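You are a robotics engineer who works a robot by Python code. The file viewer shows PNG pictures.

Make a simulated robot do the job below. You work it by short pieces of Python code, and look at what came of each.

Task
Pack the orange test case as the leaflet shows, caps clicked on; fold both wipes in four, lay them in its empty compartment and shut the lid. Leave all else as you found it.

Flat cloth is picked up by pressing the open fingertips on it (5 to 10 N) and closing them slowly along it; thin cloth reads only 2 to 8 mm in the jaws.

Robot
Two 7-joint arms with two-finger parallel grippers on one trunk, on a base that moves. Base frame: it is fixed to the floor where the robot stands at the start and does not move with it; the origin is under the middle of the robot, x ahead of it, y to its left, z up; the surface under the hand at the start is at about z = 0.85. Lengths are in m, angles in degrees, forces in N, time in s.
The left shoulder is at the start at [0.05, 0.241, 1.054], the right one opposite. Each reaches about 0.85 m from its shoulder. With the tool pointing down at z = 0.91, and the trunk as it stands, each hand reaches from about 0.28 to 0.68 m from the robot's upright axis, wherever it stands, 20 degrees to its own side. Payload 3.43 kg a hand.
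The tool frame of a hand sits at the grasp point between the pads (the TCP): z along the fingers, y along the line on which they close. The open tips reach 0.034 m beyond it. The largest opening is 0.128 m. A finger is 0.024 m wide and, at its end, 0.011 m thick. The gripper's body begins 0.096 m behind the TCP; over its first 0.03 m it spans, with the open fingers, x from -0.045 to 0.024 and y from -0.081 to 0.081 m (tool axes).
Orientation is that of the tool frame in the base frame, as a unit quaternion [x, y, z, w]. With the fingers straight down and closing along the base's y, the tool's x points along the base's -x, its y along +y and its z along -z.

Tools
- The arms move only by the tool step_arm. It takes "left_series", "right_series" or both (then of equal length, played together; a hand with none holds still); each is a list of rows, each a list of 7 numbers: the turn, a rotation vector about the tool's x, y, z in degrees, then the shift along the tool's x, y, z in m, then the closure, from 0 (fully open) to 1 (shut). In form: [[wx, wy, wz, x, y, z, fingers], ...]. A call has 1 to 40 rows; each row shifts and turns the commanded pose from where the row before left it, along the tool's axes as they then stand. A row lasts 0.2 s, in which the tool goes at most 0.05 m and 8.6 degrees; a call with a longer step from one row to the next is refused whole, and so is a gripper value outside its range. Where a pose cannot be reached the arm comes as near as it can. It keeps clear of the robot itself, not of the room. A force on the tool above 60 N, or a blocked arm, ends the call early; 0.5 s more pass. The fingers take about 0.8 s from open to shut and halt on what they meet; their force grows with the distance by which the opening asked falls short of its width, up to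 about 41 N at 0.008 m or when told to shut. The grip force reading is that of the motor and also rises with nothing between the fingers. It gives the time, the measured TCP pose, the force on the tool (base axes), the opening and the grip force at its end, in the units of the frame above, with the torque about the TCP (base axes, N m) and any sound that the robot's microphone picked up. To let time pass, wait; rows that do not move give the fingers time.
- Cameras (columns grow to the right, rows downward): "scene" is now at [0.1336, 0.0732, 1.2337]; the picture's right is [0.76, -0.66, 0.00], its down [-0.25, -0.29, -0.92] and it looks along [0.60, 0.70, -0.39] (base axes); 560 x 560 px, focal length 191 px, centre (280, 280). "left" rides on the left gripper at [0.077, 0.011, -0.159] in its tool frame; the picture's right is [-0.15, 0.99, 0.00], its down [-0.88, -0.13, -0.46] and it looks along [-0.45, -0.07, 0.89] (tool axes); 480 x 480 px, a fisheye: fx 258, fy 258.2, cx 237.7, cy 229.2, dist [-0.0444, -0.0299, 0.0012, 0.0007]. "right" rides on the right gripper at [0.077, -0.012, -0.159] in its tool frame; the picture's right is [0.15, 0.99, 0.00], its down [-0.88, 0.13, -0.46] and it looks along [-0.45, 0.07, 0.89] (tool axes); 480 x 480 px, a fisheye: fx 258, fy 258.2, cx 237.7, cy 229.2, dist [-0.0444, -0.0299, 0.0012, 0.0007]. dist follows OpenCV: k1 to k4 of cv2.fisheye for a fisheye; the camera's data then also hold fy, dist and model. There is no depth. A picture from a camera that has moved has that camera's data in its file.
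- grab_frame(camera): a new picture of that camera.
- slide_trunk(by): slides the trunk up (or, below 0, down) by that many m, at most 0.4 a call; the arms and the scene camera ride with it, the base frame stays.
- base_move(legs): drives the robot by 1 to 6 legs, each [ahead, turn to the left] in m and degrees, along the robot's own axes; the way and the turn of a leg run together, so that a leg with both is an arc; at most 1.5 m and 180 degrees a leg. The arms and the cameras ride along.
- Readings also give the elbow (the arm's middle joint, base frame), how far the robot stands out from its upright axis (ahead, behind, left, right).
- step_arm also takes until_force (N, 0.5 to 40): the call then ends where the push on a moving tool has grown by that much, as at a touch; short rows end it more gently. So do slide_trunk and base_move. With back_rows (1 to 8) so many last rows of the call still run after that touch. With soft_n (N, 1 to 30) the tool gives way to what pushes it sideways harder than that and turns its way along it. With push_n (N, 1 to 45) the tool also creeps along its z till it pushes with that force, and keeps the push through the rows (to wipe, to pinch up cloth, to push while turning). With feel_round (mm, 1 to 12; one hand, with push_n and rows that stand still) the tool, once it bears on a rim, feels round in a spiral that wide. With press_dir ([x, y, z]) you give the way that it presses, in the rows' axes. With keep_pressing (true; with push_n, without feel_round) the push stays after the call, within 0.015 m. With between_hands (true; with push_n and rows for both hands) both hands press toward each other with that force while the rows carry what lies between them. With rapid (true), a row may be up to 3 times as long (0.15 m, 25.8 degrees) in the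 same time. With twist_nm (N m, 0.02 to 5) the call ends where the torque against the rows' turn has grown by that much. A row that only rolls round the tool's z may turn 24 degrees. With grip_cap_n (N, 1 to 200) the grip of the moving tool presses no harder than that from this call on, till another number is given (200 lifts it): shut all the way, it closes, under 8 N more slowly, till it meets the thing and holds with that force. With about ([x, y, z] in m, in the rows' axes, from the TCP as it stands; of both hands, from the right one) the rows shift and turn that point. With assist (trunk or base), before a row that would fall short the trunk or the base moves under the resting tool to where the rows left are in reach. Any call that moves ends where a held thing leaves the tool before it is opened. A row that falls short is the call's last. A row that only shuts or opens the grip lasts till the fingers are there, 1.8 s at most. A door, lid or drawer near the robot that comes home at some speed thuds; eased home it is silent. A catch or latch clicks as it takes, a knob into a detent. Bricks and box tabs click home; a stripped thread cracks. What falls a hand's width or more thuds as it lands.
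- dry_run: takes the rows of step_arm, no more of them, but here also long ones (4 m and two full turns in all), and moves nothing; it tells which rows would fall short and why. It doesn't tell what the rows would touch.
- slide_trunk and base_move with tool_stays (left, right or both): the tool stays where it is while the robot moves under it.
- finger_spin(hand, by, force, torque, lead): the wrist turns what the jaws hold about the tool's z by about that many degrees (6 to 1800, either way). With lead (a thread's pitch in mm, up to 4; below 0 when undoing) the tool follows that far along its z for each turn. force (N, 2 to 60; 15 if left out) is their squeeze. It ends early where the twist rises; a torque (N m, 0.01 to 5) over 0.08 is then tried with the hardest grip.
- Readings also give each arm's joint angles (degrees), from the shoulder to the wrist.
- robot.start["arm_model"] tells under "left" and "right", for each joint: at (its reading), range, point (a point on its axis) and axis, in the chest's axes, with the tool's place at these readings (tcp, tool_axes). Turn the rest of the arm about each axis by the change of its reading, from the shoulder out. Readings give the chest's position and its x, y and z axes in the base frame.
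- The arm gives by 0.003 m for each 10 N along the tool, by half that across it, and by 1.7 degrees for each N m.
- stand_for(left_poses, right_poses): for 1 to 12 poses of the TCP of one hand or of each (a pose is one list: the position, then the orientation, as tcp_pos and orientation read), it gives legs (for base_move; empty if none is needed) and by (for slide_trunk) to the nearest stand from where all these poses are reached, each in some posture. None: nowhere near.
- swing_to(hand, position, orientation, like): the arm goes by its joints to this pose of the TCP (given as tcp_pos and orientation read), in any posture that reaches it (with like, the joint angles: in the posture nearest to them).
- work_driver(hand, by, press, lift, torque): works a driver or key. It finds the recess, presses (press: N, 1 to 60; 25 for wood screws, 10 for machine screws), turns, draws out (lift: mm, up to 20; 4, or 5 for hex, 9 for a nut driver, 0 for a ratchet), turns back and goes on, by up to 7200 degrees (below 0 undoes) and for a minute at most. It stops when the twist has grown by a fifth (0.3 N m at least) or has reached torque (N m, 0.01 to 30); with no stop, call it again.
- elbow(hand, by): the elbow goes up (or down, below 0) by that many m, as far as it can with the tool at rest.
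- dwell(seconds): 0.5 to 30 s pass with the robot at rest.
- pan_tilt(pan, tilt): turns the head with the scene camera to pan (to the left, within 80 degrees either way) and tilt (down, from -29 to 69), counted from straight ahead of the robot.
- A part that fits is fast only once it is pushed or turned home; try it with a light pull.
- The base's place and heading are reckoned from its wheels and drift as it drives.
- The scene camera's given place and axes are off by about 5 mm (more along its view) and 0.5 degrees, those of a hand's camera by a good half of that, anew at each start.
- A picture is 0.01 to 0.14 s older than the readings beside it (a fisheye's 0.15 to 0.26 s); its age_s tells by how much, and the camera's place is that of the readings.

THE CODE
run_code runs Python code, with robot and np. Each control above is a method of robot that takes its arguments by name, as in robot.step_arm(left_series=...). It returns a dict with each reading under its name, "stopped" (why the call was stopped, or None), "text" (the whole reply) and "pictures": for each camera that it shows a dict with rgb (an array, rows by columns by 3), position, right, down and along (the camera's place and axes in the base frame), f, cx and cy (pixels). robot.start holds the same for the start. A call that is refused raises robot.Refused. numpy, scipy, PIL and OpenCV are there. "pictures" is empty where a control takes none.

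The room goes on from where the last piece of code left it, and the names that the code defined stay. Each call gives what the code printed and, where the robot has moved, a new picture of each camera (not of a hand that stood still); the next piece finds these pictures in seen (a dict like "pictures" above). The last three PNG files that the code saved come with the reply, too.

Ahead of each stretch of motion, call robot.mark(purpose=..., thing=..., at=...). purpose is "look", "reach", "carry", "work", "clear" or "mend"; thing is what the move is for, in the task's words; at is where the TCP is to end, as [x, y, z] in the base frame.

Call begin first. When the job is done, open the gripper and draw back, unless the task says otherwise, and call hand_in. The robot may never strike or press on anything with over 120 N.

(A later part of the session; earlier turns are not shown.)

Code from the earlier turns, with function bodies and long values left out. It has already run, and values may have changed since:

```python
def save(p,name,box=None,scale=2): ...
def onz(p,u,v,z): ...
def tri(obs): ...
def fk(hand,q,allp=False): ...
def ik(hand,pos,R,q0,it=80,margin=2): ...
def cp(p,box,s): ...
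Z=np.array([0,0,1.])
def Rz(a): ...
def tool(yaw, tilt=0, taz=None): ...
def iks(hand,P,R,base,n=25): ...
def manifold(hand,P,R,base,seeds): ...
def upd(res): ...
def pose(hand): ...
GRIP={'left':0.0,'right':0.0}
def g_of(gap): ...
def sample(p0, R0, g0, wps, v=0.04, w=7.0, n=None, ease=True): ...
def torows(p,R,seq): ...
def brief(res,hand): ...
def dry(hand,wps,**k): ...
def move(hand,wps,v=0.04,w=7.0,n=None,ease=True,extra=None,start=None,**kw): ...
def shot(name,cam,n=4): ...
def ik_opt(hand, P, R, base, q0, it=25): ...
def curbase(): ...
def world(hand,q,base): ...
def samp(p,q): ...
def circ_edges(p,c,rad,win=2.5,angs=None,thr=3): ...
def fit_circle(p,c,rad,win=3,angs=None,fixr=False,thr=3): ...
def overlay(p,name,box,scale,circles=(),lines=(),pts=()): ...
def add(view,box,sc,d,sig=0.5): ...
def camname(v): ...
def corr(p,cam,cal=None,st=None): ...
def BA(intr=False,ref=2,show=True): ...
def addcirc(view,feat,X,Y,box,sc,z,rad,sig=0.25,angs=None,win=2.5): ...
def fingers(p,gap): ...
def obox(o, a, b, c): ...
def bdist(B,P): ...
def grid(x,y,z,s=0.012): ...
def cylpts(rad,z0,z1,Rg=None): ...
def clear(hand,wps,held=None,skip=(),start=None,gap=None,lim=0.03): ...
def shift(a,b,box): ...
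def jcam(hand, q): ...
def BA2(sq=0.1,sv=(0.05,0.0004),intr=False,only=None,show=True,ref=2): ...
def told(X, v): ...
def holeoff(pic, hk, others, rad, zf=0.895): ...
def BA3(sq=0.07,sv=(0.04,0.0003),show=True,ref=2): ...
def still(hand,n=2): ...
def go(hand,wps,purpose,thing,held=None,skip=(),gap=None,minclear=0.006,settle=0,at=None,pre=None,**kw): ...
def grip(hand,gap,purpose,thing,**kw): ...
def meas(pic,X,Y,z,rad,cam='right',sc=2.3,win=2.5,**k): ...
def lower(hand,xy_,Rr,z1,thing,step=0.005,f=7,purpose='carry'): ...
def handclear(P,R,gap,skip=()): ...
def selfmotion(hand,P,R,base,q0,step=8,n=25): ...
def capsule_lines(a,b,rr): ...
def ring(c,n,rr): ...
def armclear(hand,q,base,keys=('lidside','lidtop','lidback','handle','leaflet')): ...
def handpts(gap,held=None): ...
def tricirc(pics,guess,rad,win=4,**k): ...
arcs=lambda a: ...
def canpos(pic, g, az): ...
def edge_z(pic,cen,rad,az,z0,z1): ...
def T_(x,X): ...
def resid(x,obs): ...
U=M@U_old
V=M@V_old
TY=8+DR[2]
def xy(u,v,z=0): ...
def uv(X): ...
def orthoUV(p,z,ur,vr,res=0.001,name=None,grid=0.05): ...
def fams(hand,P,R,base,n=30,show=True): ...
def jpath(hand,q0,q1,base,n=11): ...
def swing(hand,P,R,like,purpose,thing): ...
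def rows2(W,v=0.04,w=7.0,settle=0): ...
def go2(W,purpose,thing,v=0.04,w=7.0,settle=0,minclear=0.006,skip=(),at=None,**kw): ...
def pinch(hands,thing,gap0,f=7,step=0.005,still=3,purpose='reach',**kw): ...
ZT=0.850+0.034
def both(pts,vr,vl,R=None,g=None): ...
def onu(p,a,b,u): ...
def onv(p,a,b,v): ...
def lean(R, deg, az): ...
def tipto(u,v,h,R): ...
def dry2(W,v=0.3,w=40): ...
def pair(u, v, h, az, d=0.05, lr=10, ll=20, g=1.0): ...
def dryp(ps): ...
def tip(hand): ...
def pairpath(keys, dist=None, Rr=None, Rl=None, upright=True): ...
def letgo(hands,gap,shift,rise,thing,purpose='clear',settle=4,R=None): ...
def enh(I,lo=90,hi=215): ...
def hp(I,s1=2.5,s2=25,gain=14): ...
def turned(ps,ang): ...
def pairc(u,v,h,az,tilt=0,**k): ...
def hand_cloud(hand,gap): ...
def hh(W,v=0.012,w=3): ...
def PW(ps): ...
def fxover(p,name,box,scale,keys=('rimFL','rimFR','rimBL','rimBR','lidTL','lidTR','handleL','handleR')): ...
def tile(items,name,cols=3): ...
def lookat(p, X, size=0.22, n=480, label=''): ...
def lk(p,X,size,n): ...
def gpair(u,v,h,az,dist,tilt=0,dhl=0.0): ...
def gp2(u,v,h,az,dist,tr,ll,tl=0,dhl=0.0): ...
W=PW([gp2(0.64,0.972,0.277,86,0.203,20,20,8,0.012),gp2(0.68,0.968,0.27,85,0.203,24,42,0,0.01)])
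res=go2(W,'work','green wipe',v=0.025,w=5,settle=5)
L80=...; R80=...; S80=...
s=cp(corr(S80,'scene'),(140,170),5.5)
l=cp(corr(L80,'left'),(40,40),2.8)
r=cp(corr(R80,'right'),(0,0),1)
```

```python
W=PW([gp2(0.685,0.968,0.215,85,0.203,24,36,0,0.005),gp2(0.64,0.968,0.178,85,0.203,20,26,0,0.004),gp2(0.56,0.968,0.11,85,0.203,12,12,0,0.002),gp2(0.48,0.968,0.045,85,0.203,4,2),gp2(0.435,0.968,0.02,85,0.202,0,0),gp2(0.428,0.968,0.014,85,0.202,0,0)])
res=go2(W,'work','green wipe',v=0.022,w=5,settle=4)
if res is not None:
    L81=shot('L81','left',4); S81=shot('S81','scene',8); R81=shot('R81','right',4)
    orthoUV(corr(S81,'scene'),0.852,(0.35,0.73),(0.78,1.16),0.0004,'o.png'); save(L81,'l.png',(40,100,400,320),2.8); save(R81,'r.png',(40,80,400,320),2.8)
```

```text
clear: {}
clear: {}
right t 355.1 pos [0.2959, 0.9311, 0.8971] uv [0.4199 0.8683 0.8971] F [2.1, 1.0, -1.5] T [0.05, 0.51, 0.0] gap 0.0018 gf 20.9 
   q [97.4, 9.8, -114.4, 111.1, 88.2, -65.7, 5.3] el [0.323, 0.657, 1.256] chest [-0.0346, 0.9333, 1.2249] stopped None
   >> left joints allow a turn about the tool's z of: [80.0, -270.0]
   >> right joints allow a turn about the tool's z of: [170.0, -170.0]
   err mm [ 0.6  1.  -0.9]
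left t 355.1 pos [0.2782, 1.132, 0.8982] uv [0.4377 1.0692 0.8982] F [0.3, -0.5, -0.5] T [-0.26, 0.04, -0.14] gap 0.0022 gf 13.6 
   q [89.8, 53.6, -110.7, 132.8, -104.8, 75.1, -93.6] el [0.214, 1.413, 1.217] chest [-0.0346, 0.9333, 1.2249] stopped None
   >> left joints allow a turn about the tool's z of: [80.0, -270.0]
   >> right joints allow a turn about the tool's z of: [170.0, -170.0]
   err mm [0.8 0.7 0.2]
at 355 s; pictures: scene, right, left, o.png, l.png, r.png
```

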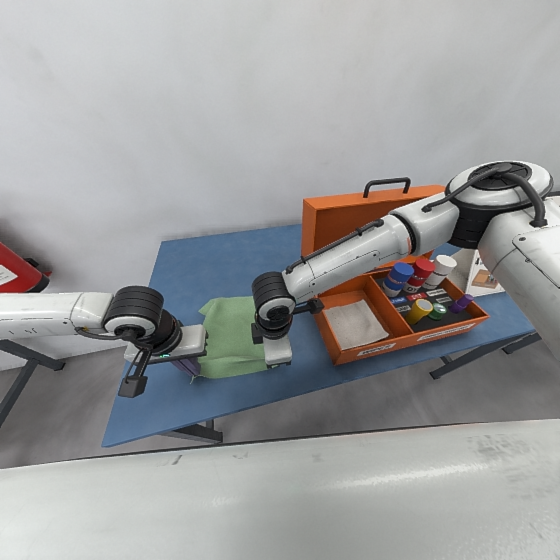

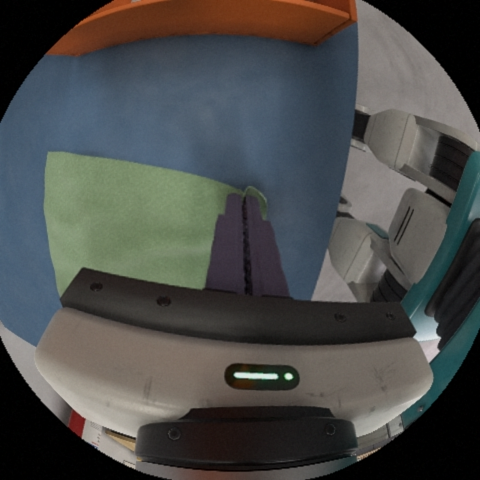

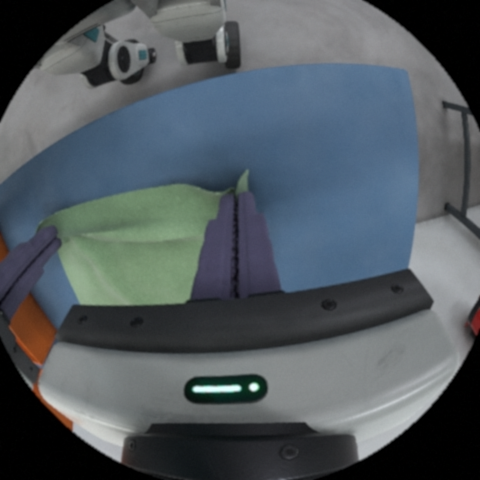

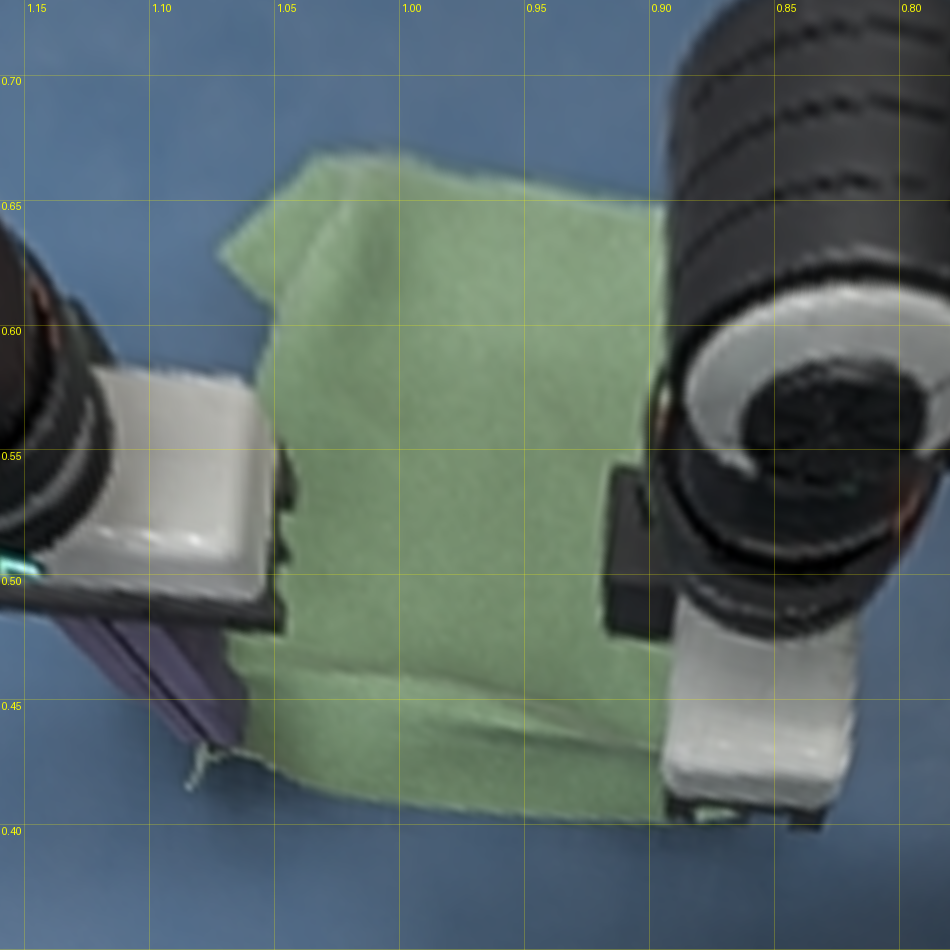

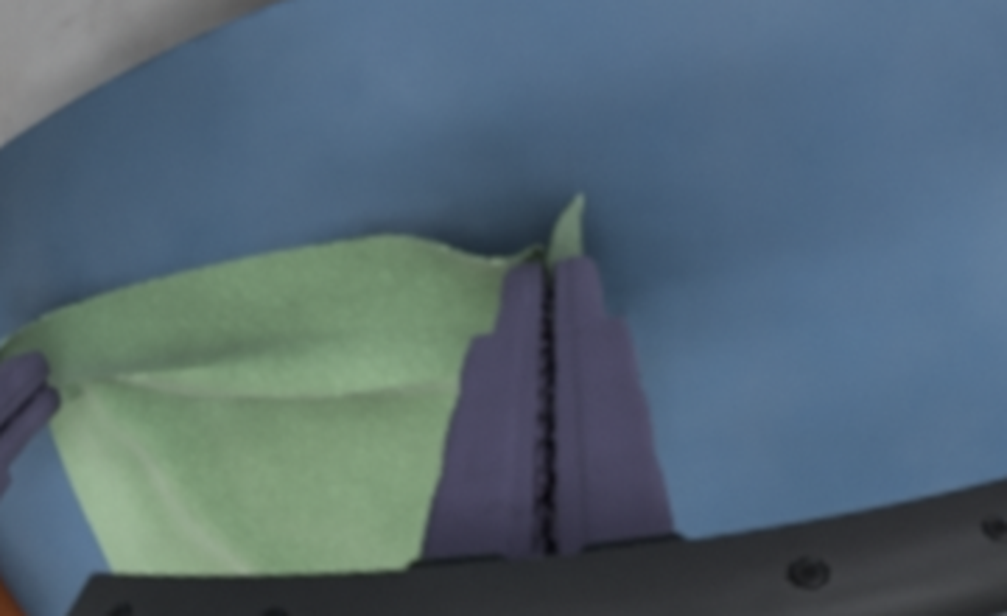

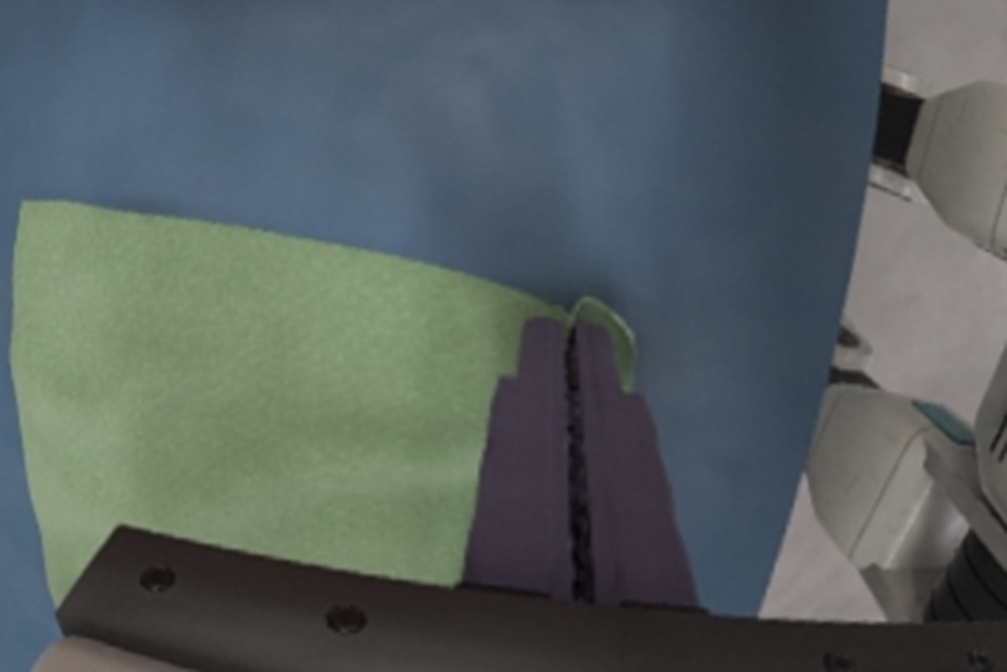

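```python
e85=np.cos(np.radians(85))*U+np.sin(np.radians(85))*V; f85=np.cos(np.radians(-5))*U+np.sin(np.radians(-5))*V
rows={}; g=g_of(0.036)
for h,sh in (('right',-f85*0.017),('left',e85*0.017)):
    p0,R_=pose(h); p1=p0.copy(); p1[2]=ZT+0.0012
    seq=[(p0+(p1-p0)*0.6,R_,1.0),(p1,R_,1.0),(p1,R_,1.0)]+[(p1+sh*t,R_,g_of(0.036*t)) for t in (0.34,0.67,1.0)]+[(p1+sh+Z*0.0002,R_,g)]*2
    mv={'right':f85*0.05-e85*0.0,'left':f85*0.05+e85*0.02}[h]
    seq+=[(p1+sh+Z*z+mv*t,R_,g) for z,t in ((0.012,0),(0.04,0.1),(0.075,0.4),(0.10,0.8),(0.11,1),(0.11,1),(0.11,1),(0.11,1),(0.11,1))]
    rows[h+'_series']=torows(p0,R_,seq)
robot.mark(purpose='clear',thing='green wipe',at=seq[-1][0].tolist())
res=upd(robot.step_arm(**rows)); GRIP['left']=GRIP['right']=g; brief(res,'right'); brief(res,'left')
L82=shot('L82','left',6); S82=shot('S82','scene',8); R82=shot('R82','right',6)
orthoUV(corr(S82,'scene'),0.852,(0.35,0.73),(0.78,1.16),0.0004,'o.png'); orthoUV(corr(L82,'left'),0.852,(0.35,0.73),(0.78,1.16),0.0004,'o2.png'); orthoUV(corr(R82,'right'),0.852,(0.35,0.73),(0.78,1.16),0.0004,'o3.png')
```

```text
right t 358.6 pos [0.3293, 0.934, 0.9947] uv [0.4533 0.8653 0.9947] F [0.3, 1.1, -1.9] T [-0.35, 0.18, -0.1] gap 0.0356 gf 0.0 
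   q [106.5, 12.6, -105.3, 107.0, 102.1, -74.6, -4.2] el [0.311, 0.643, 1.306] chest [-0.0346, 0.9333, 1.2241] stopped None
   >> left joints allow a turn about the tool's z of: [60.0, -280.0]
   >> right joints allow a turn about the tool's z of: [210.0, -170.0]
left t 358.6 pos [0.3251, 1.1739, 0.9951] uv [0.4912 1.1022 0.9951] F [-0.8, 0.0, -1.6] T [0.2, -0.09, -0.21] gap 0.0356 gf 0.1 
   q [103.2, 60.8, -103.5, 126.7, -86.2, 84.6, -109.8] el [0.18, 1.436, 1.258] chest [-0.0346, 0.9333, 1.2241] stopped None
   >> left joints allow a turn about the tool's z of: [60.0, -280.0]
   >> right joints allow a turn about the tool's z of: [210.0, -170.0]
at 359 s; pictures: scene, right, left, o.png, o2.png, o3.png
```

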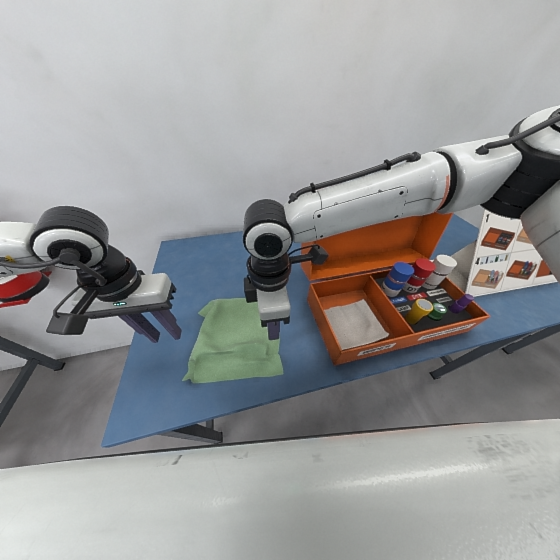

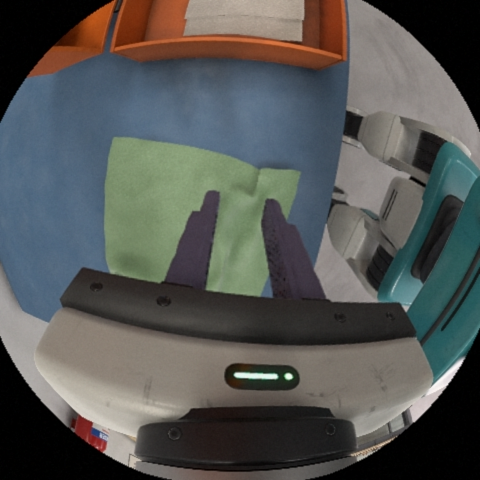

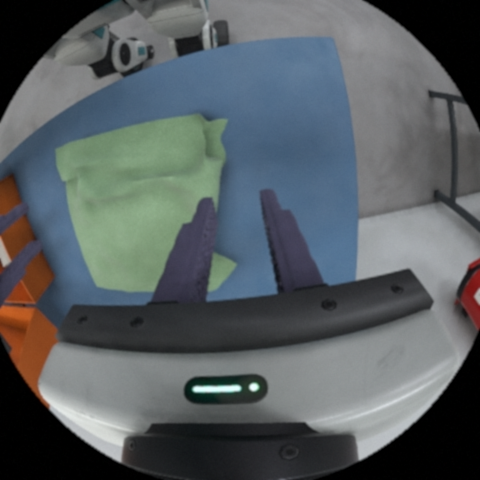

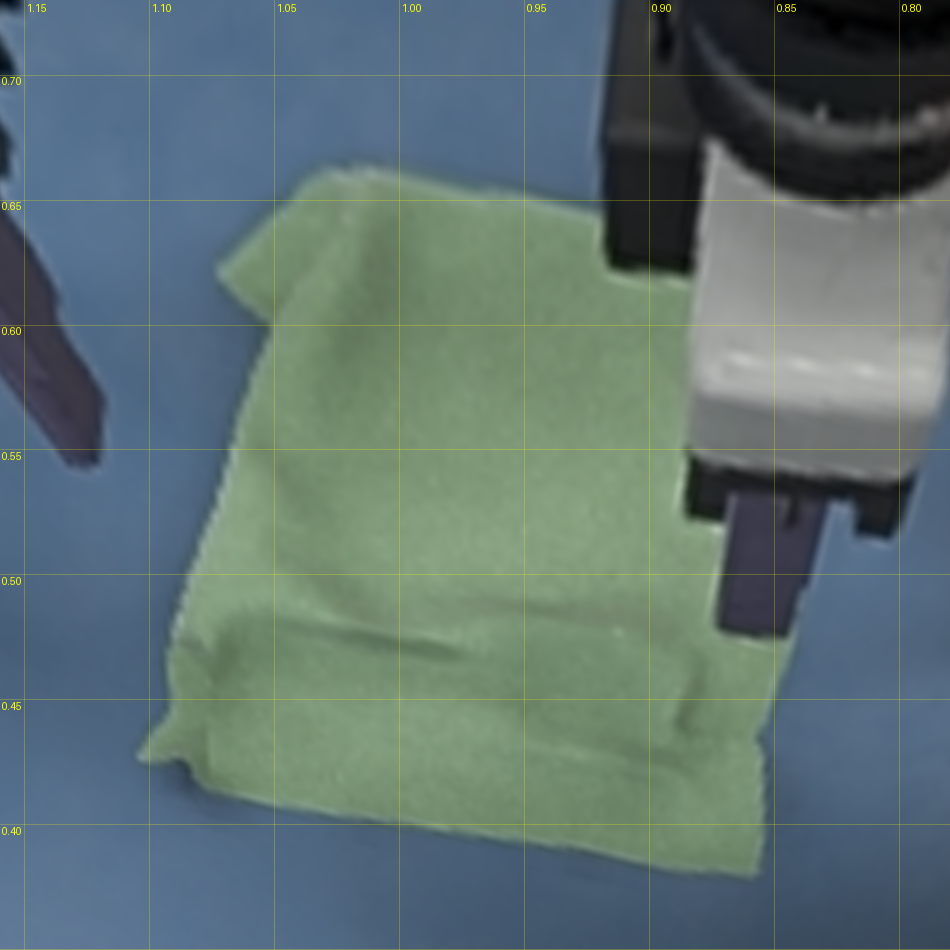

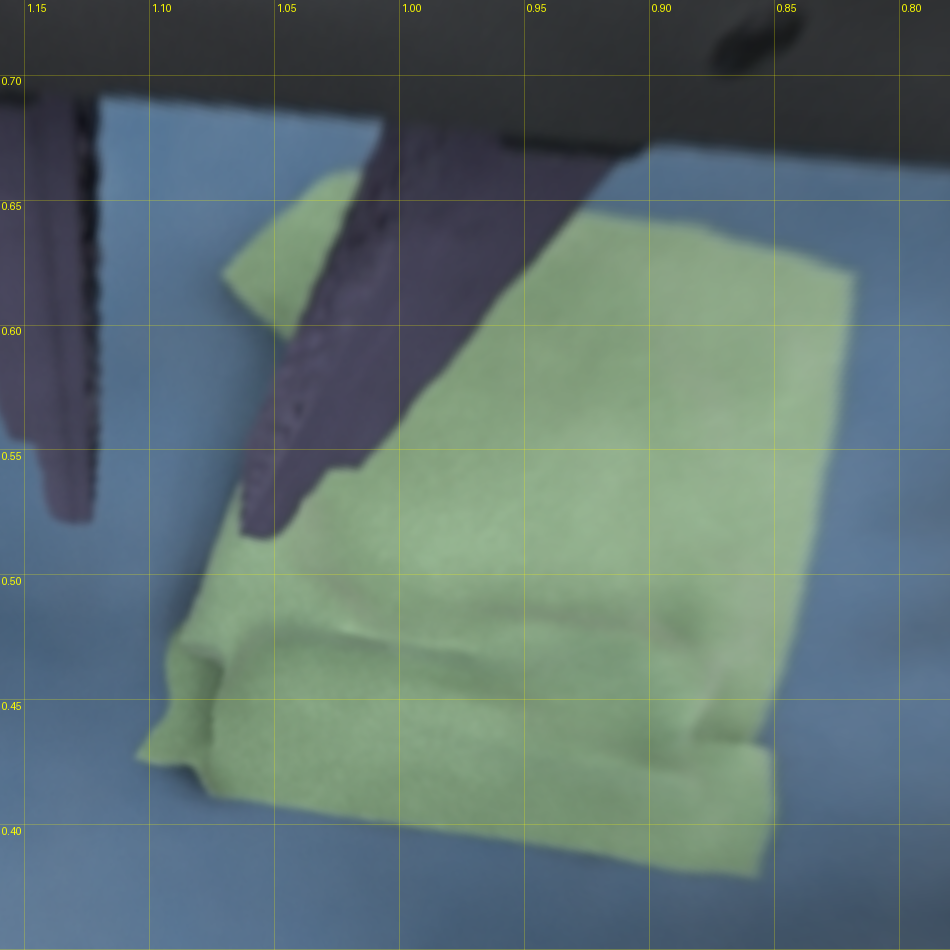

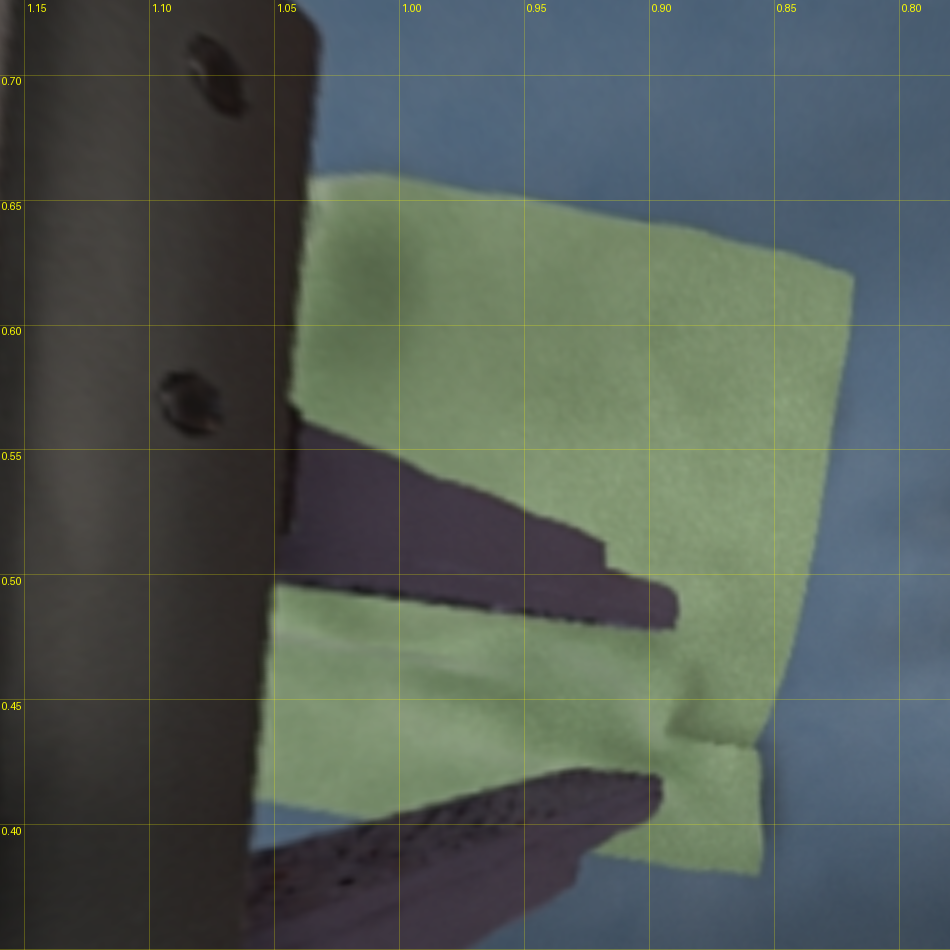

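```python
gc=g_of(0.004); Rr=tool(TY+82); Rl=tool(TY+25)
W={'right':[(tipto(0.41,0.875,0.05,Rr),Rr,gc),(tipto(0.398,0.877,0.02,Rr),Rr,gc),(tipto(0.398,0.877,0.006,Rr),Rr,gc)],
   'left':[(tipto(0.60,1.065,0.06,Rl),Rl,gc),(tipto(0.625,1.057,0.025,Rl),Rl,gc),(tipto(0.625,1.057,0.006,Rl),Rl,gc)]}
res=go2(W,'reach','green wipe',v=0.03)
if res is not None:
    rows={}
    for h,d in (('right',-0.024*U-0.004*V),('left',0.052*U+0.018*V)):
        p,R_=pose(h); seq=[(p,R_,gc)]*4+[(p+d*t,R_,gc) for t in (0.06,0.18,0.32,0.46,0.6,0.74,0.87,0.96,1,1,1)]
        rows[h+'_series']=torows(p,R_,seq)
    robot.mark(purpose='work',thing='green wipe',at=seq[-1][0].tolist())
    res=upd(robot.step_arm(**rows,push_n=4)); brief(res,'right'); brief(res,'left')
    L83=shot('L83','left',4); S83=shot('S83','scene',8); R83=shot('R83','right',4)
    orthoUV(corr(S83,'scene'),0.852,(0.33,0.73),(0.78,1.16),0.0004,'o.png'); orthoUV(corr(L83,'left'),0.852,(0.33,0.73),(0.78,1.16),0.0004,'o2.png'); orthoUV(corr(R83,'right'),0.852,(0.33,0.73),(0.78,1.16),0.0004,'o3.png')
```

```text
clear: {}
clear: {}
right t 361.0 pos [0.2732, 0.9362, 0.8905] uv [0.3985 0.8773 0.8905] F [1.3, -1.6, 1.5] T [0.2, 0.15, 0.11] gap 0.0047 gf 0.1 
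   q [97.5, 7.5, -115.3, 113.3, 87.6, -65.0, 12.2] el [0.324, 0.67, 1.255] chest [-0.0346, 0.9333, 1.2232] stopped None
   >> left joints allow a turn about the tool's z of: [70.0, -260.0]
   >> right joints allow a turn about the tool's z of: [160.0, -180.0]
   err mm [0.4 0.3 0.5]
left t 361.0 pos [0.4646, 1.1525, 0.8893] uv [0.6248 1.0567 0.8893] F [1.4, 1.9, 1.0] T [-0.32, 0.22, -0.06] gap 0.0 gf 16.8 
   q [89.3, 39.9, -106.8, 89.7, -90.4, 72.9, -95.3] el [0.265, 1.359, 1.214] chest [-0.0346, 0.9333, 1.2232] stopped None
   >> left joints allow a turn about the tool's z of: [70.0, -260.0]
   >> right joints allow a turn about the tool's z of: [160.0, -180.0]
   err mm [-0.1 -0.4 -0.7]
right t 364.3 pos [0.2494, 0.9284, 0.8853] uv [0.3737 0.8738 0.8853] F [4.2, 1.0, 4.3] T [-0.03, 0.6, 0.01] gap 0.0036 gf 0.0 
   q [97.1, 7.7, -116.3, 118.3, 83.8, -64.4, 17.9] el [0.324, 0.669, 1.253] chest [-0.0352, 0.9332, 1.2233] stopped None
   >> left joints allow a turn about the tool's z of: [60.0, -280.0]
   >> right joints allow a turn about the tool's z of: [160.0, -190.0]
left t 364.3 pos [0.5127, 1.1786, 0.8859] uv [0.6768 1.0739 0.8859] F [-1.2, 0.9, 4.4] T [-0.42, 0.03, -0.1] gap 0.004 gf 0.0 
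   q [87.4, 36.3, -105.0, 74.8, -87.4, 73.5, -106.8] el [0.276, 1.343, 1.206] chest [-0.0352, 0.9332, 1.2233] stopped None
   >> left joints allow a turn about the tool's z of: [60.0, -280.0]
   >> right joints allow a turn about the tool's z of: [160.0, -190.0]
at 364 s; pictures: scene, right, left, o.png, o2.png, o3.png
```

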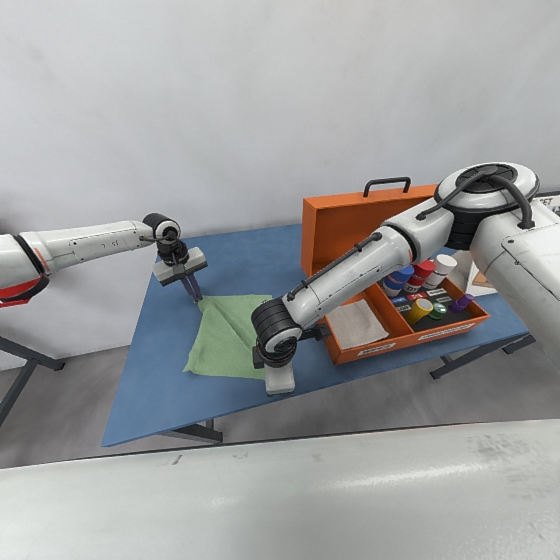

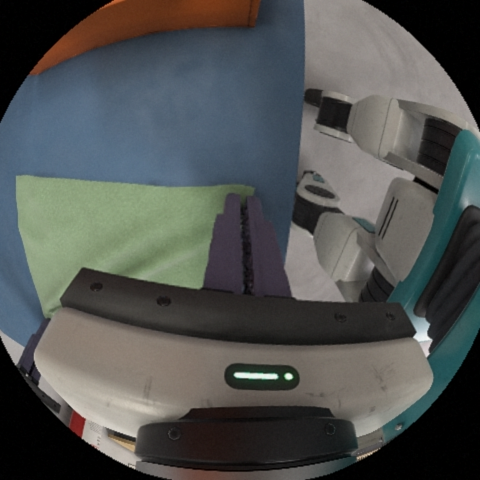

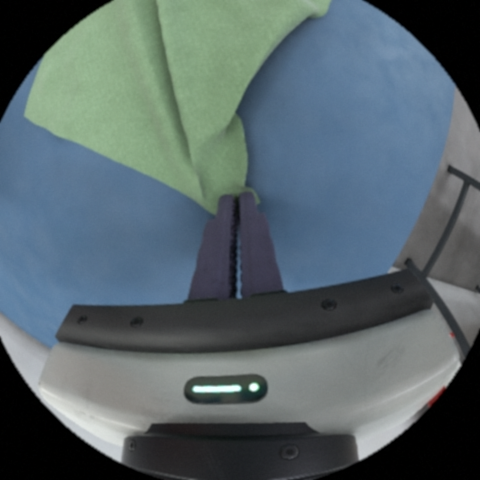

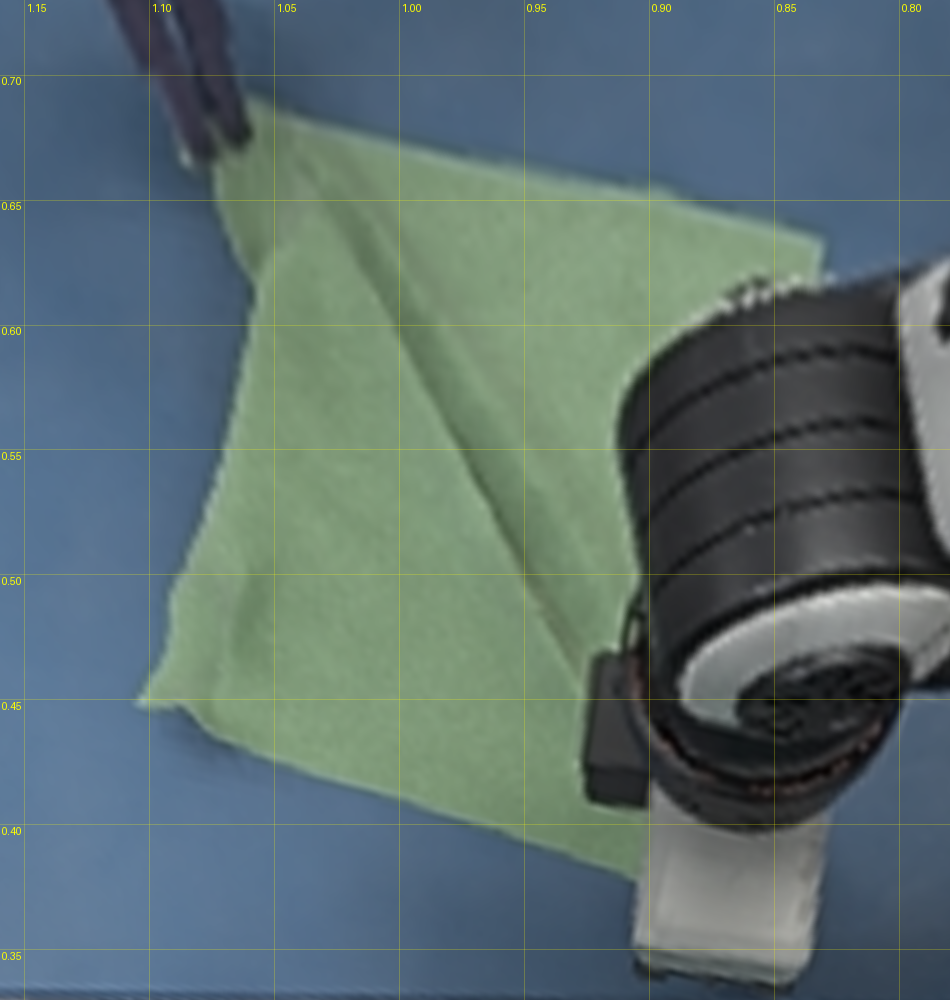

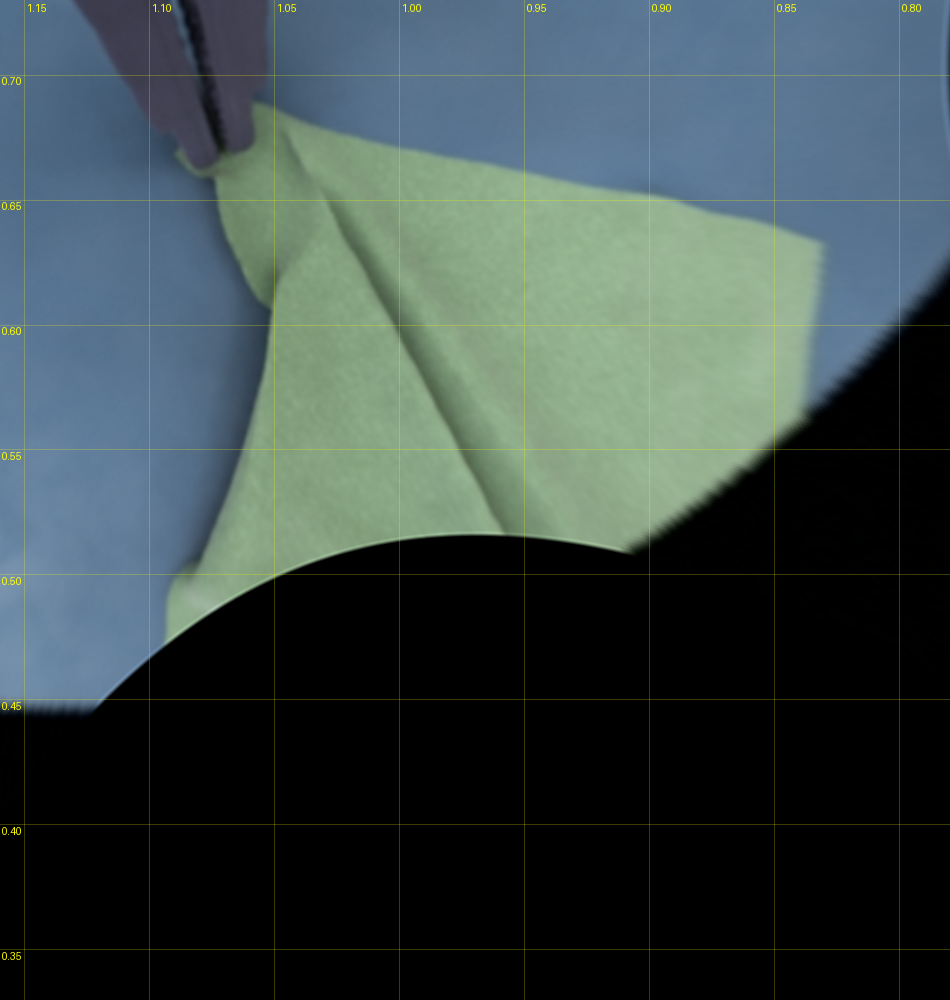

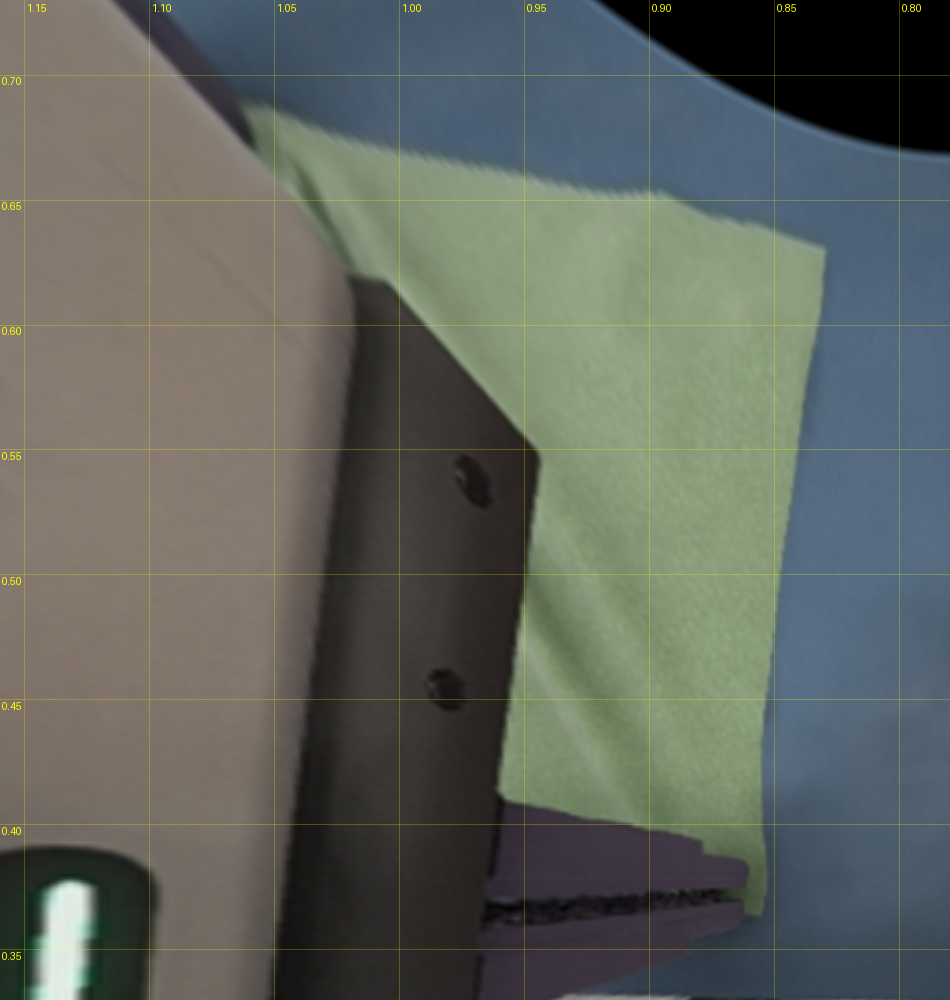

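```python
g=g_of(0.03); R0=tool(TY-4); pr,Rr0=pose('right'); pl,Rl0=pose('left')
W={'right':[(pr+Z*0.025,Rr0,gc),(tipto(0.40,0.92,0.06,tool(TY+45)),tool(TY+45),g),(tipto(0.426,0.98,0.05,R0),R0,g)],
   'left':[(pl+Z*0.025,Rl0,gc),(tipto(0.665,1.02,0.06,tool(TY+12)),tool(TY+12),g),(tipto(0.645,0.964,0.05,R0),R0,g)]}
print(hh(W))
res=go2(W,'reach','green wipe',v=0.03,settle=4)
if res is not None:
    L84=shot('L84','left',6); S84=shot('S84','scene',8); R84=shot('R84','right',6)
    orthoUV(corr(S84,'scene'),0.852,(0.33,0.73),(0.78,1.16),0.0004,'o.png'); orthoUV(corr(L84,'left'),0.852,(0.33,0.73),(0.78,1.16),0.0004,'o2.png'); orthoUV(corr(R84,'right'),0.852,(0.33,0.73),(0.78,1.16),0.0004,'o3.png')
```

```text
(np.float64(0.058), 31, 32)
clear: {}
clear: {}
right t 368.2 pos [0.283, 1.0416, 0.9325] uv [0.4266 0.9793 0.9325] F [1.1, -1.4, -1.5] T [0.26, 0.29, 0.03] gap 0.0299 gf 0.1 
   q [100.3, -9.4, -108.6, 94.0, 100.0, -69.4, 94.0] el [0.315, 0.762, 1.271] chest [-0.0346, 0.9333, 1.2236] stopped None
   >> left joints allow a turn about the tool's z of: [50.0, -290.0]
   >> right joints allow a turn about the tool's z of: [80.0, -260.0]
   err mm [ 0.7 -0.6 -1.5]
left t 368.2 pos [0.5007, 1.0657, 0.9325] uv [0.6452 0.9649 0.9325] F [0.7, 0.3, -0.7] T [-0.03, 0.08, -0.07] gap 0.031 gf 0.1 
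   q [90.8, 24.8, -101.6, 77.6, -86.9, 79.2, -121.2] el [0.305, 1.287, 1.224] chest [-0.0346, 0.9333, 1.2236] stopped None
   >> left joints allow a turn about the tool's z of: [50.0, -290.0]
   >> right joints allow a turn about the tool's z of: [80.0, -260.0]
   err mm [-0.   0.9 -1.5]
at 368 s; pictures: scene, right, left, o.png, o2.png, o3.png
```

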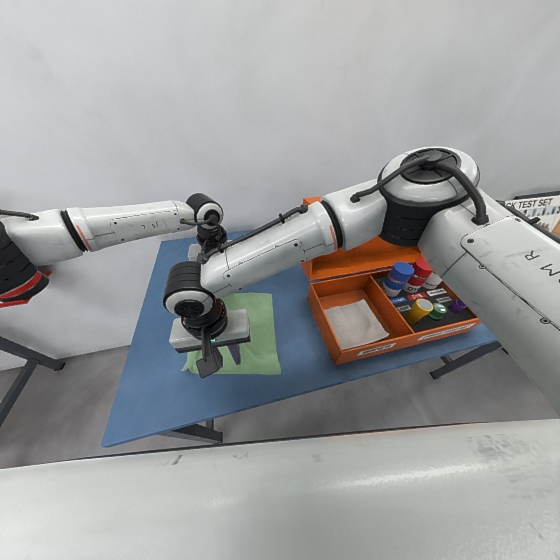

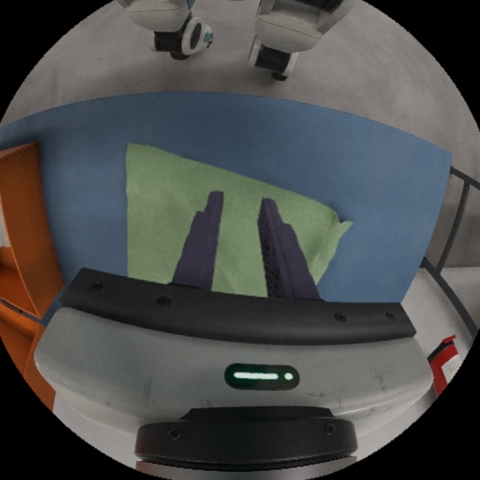

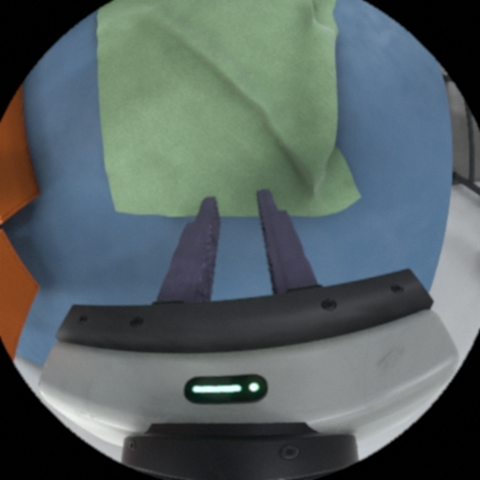

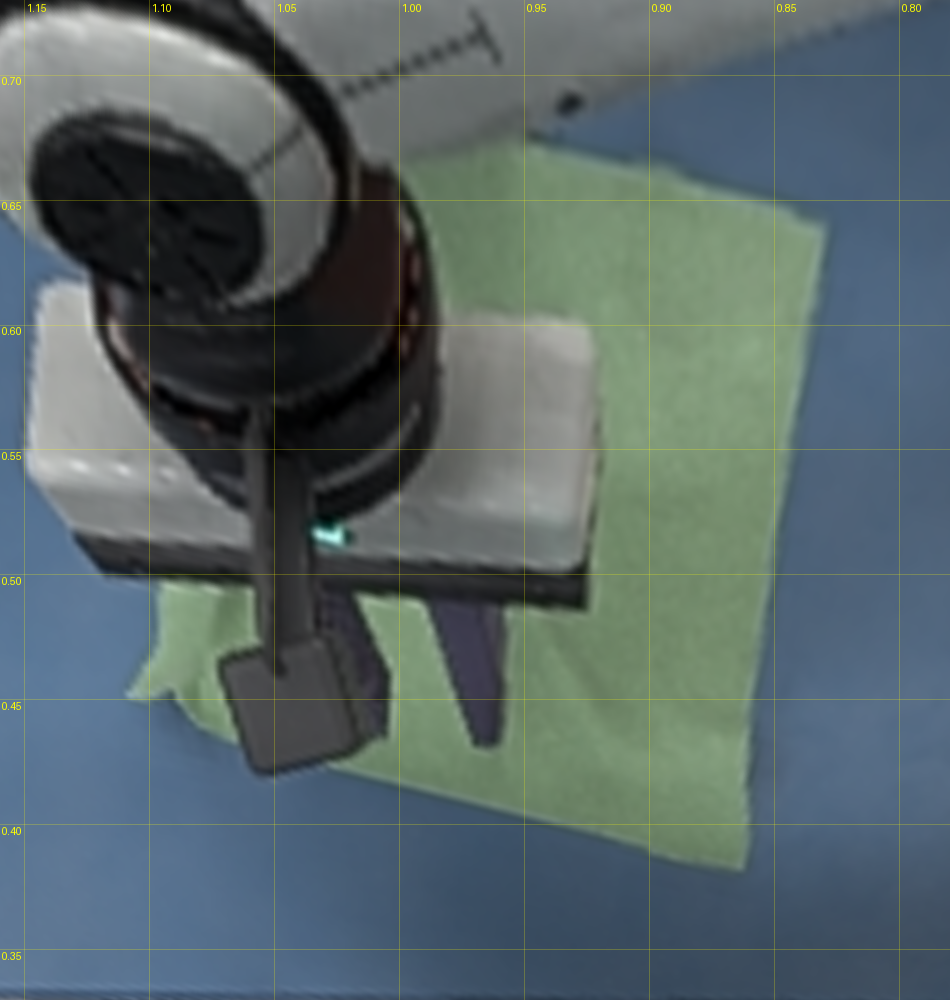

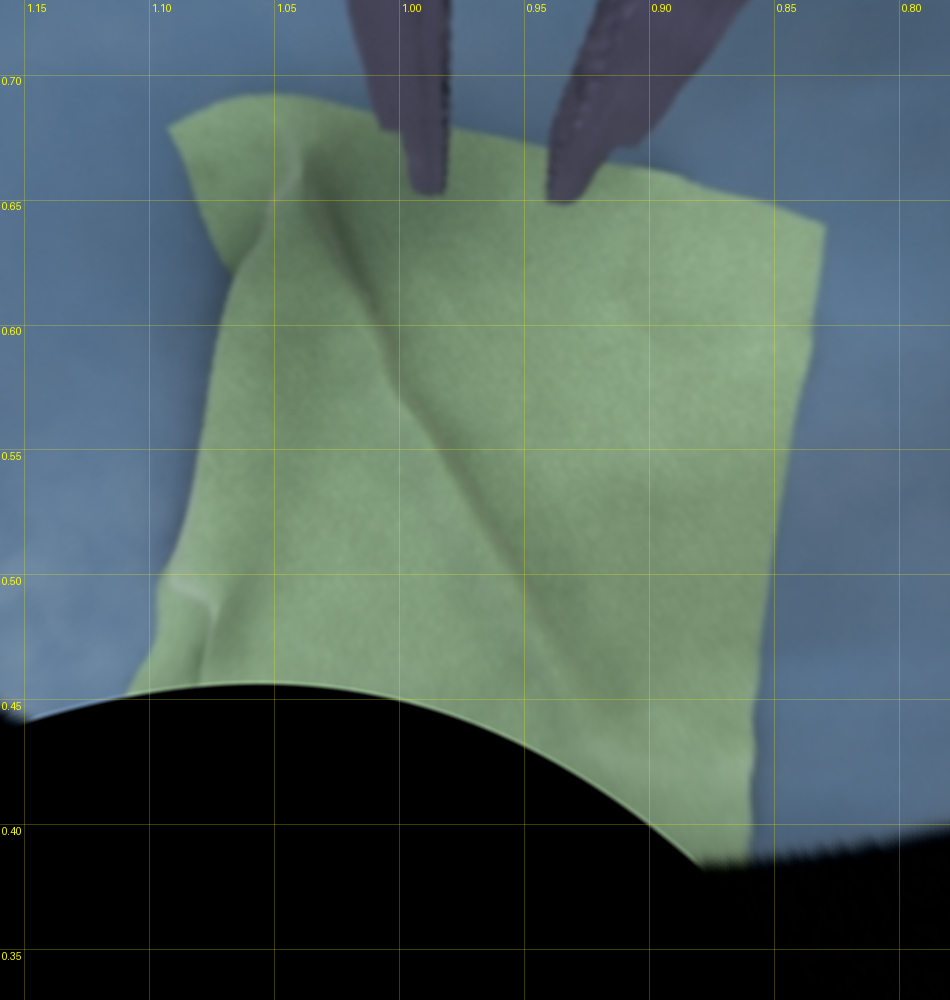

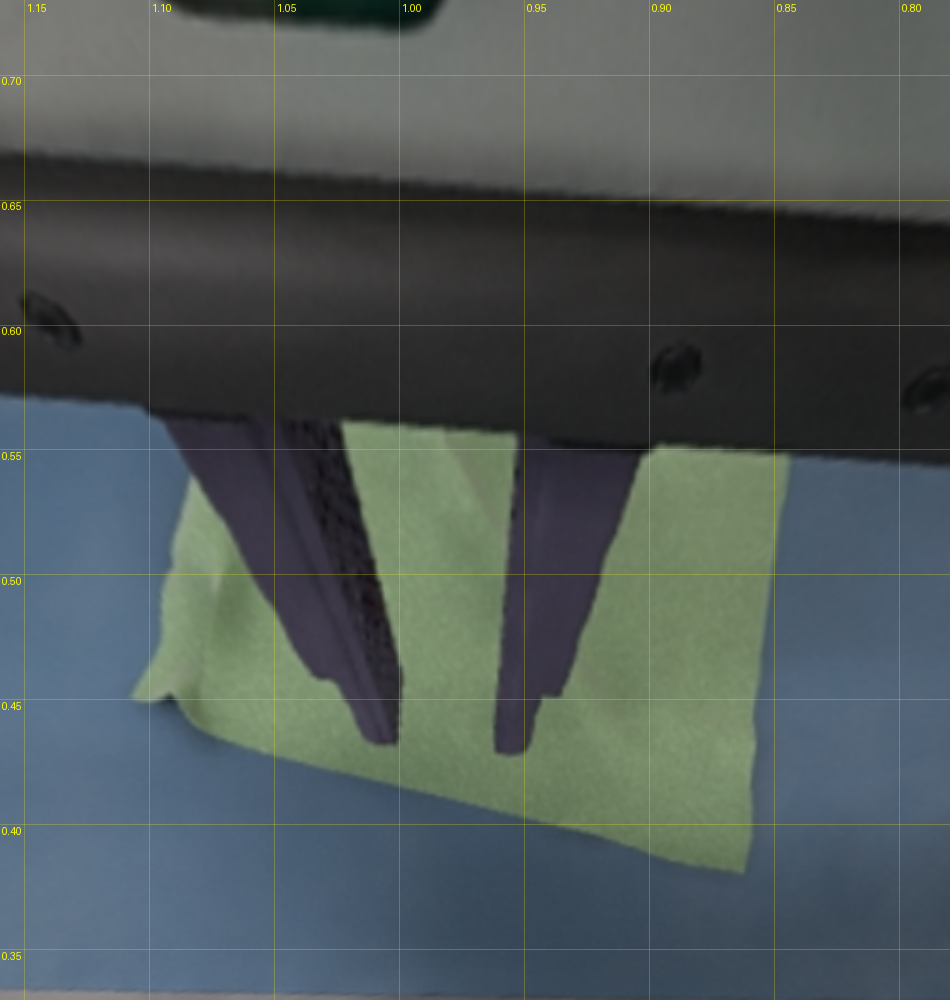

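```python
R0=tool(TY-7)
W={'right':[(tipto(0.434,0.9886,0.02,R0),R0,g),(tipto(0.434,0.9886,0.006,R0),R0,g)],'left':[(tipto(0.652,0.9624,0.02,R0),R0,g),(tipto(0.652,0.9624,0.006,R0),R0,g)]}
res=go2(W,'reach','green wipe',v=0.02)
pinch(('right','left'),'green wipe',0.03,f=6,step=0.008,still=3)
L85=shot('L85','left',4); S85=shot('S85','scene',4); R85=shot('R85','right',4)
orthoUV(corr(L85,'left'),0.852,(0.33,0.73),(0.78,1.16),0.0004,'o2.png'); orthoUV(corr(R85,'right'),0.852,(0.33,0.73),(0.78,1.16),0.0004,'o3.png')
```

```text
clear: {}
clear: {}
right t 369.5 pos [0.2889, 1.0519, 0.89] uv [0.4342 0.9884 0.89  ] F [4.0, -0.1, 0.8] T [-0.08, 0.89, 0.1] gap 0.0299 gf 0.0 
   q [95.4, -12.2, -112.6, 89.4, 96.0, -66.3, 95.9] el [0.314, 0.776, 1.244] chest [-0.0346, 0.9333, 1.2236] stopped None
   >> left joints allow a turn about the tool's z of: [40.0, -300.0]
   >> right joints allow a turn about the tool's z of: [70.0, -260.0]
   err mm [ 0.2 -0.1  0. ]
left t 369.5 pos [0.5077, 1.0643, 0.8901] uv [0.6518 0.9623 0.8901] F [1.8, 1.6, -1.4] T [-0.36, 0.35, -0.09] gap 0.031 gf 0.1 
   q [86.5, 22.8, -102.9, 73.5, -89.3, 75.2, -126.1] el [0.308, 1.277, 1.201] chest [-0.0346, 0.9333, 1.2236] stopped None
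   >> left joints allow a turn about the tool's z of: [40.0, -300.0]
   >> right joints allow a turn about the tool's z of: [70.0, -260.0]
   err mm [-0.2 -0.2  0.1]
right t 372.1 pos [0.2888, 1.0523, 0.8853] uv [0.4342 0.9888 0.8853] F [2.8, -1.6, 7.1] T [0.11, 0.8, 0.0] gap 0.0 gf 31.5 
   q [94.7, -12.4, -113.0, 89.0, 95.4, -66.0, 96.0] el [0.314, 0.777, 1.241] chest [-0.0354, 0.933, 1.2237] stopped None
   >> left joints allow a turn about the tool's z of: [40.0, -300.0]
   >> right joints allow a turn about the tool's z of: [70.0, -260.0]
left t 372.1 pos [0.5082, 1.0639, 0.8859] uv [0.6522 0.9618 0.8859] F [2.5, 0.3, 4.2] T [-0.22, 0.36, -0.23] gap 0.0018 gf 41.0 
   q [86.0, 22.7, -102.9, 73.2, -89.8, 74.6, -126.2] el [0.308, 1.276, 1.199] chest [-0.0354, 0.933, 1.2237] stopped None
   >> left joints allow a turn about the tool's z of: [40.0, -300.0]
   >> right joints allow a turn about the tool's z of: [70.0, -260.0]
at 372 s; pictures: scene, right, left, o2.png, o3.png
```

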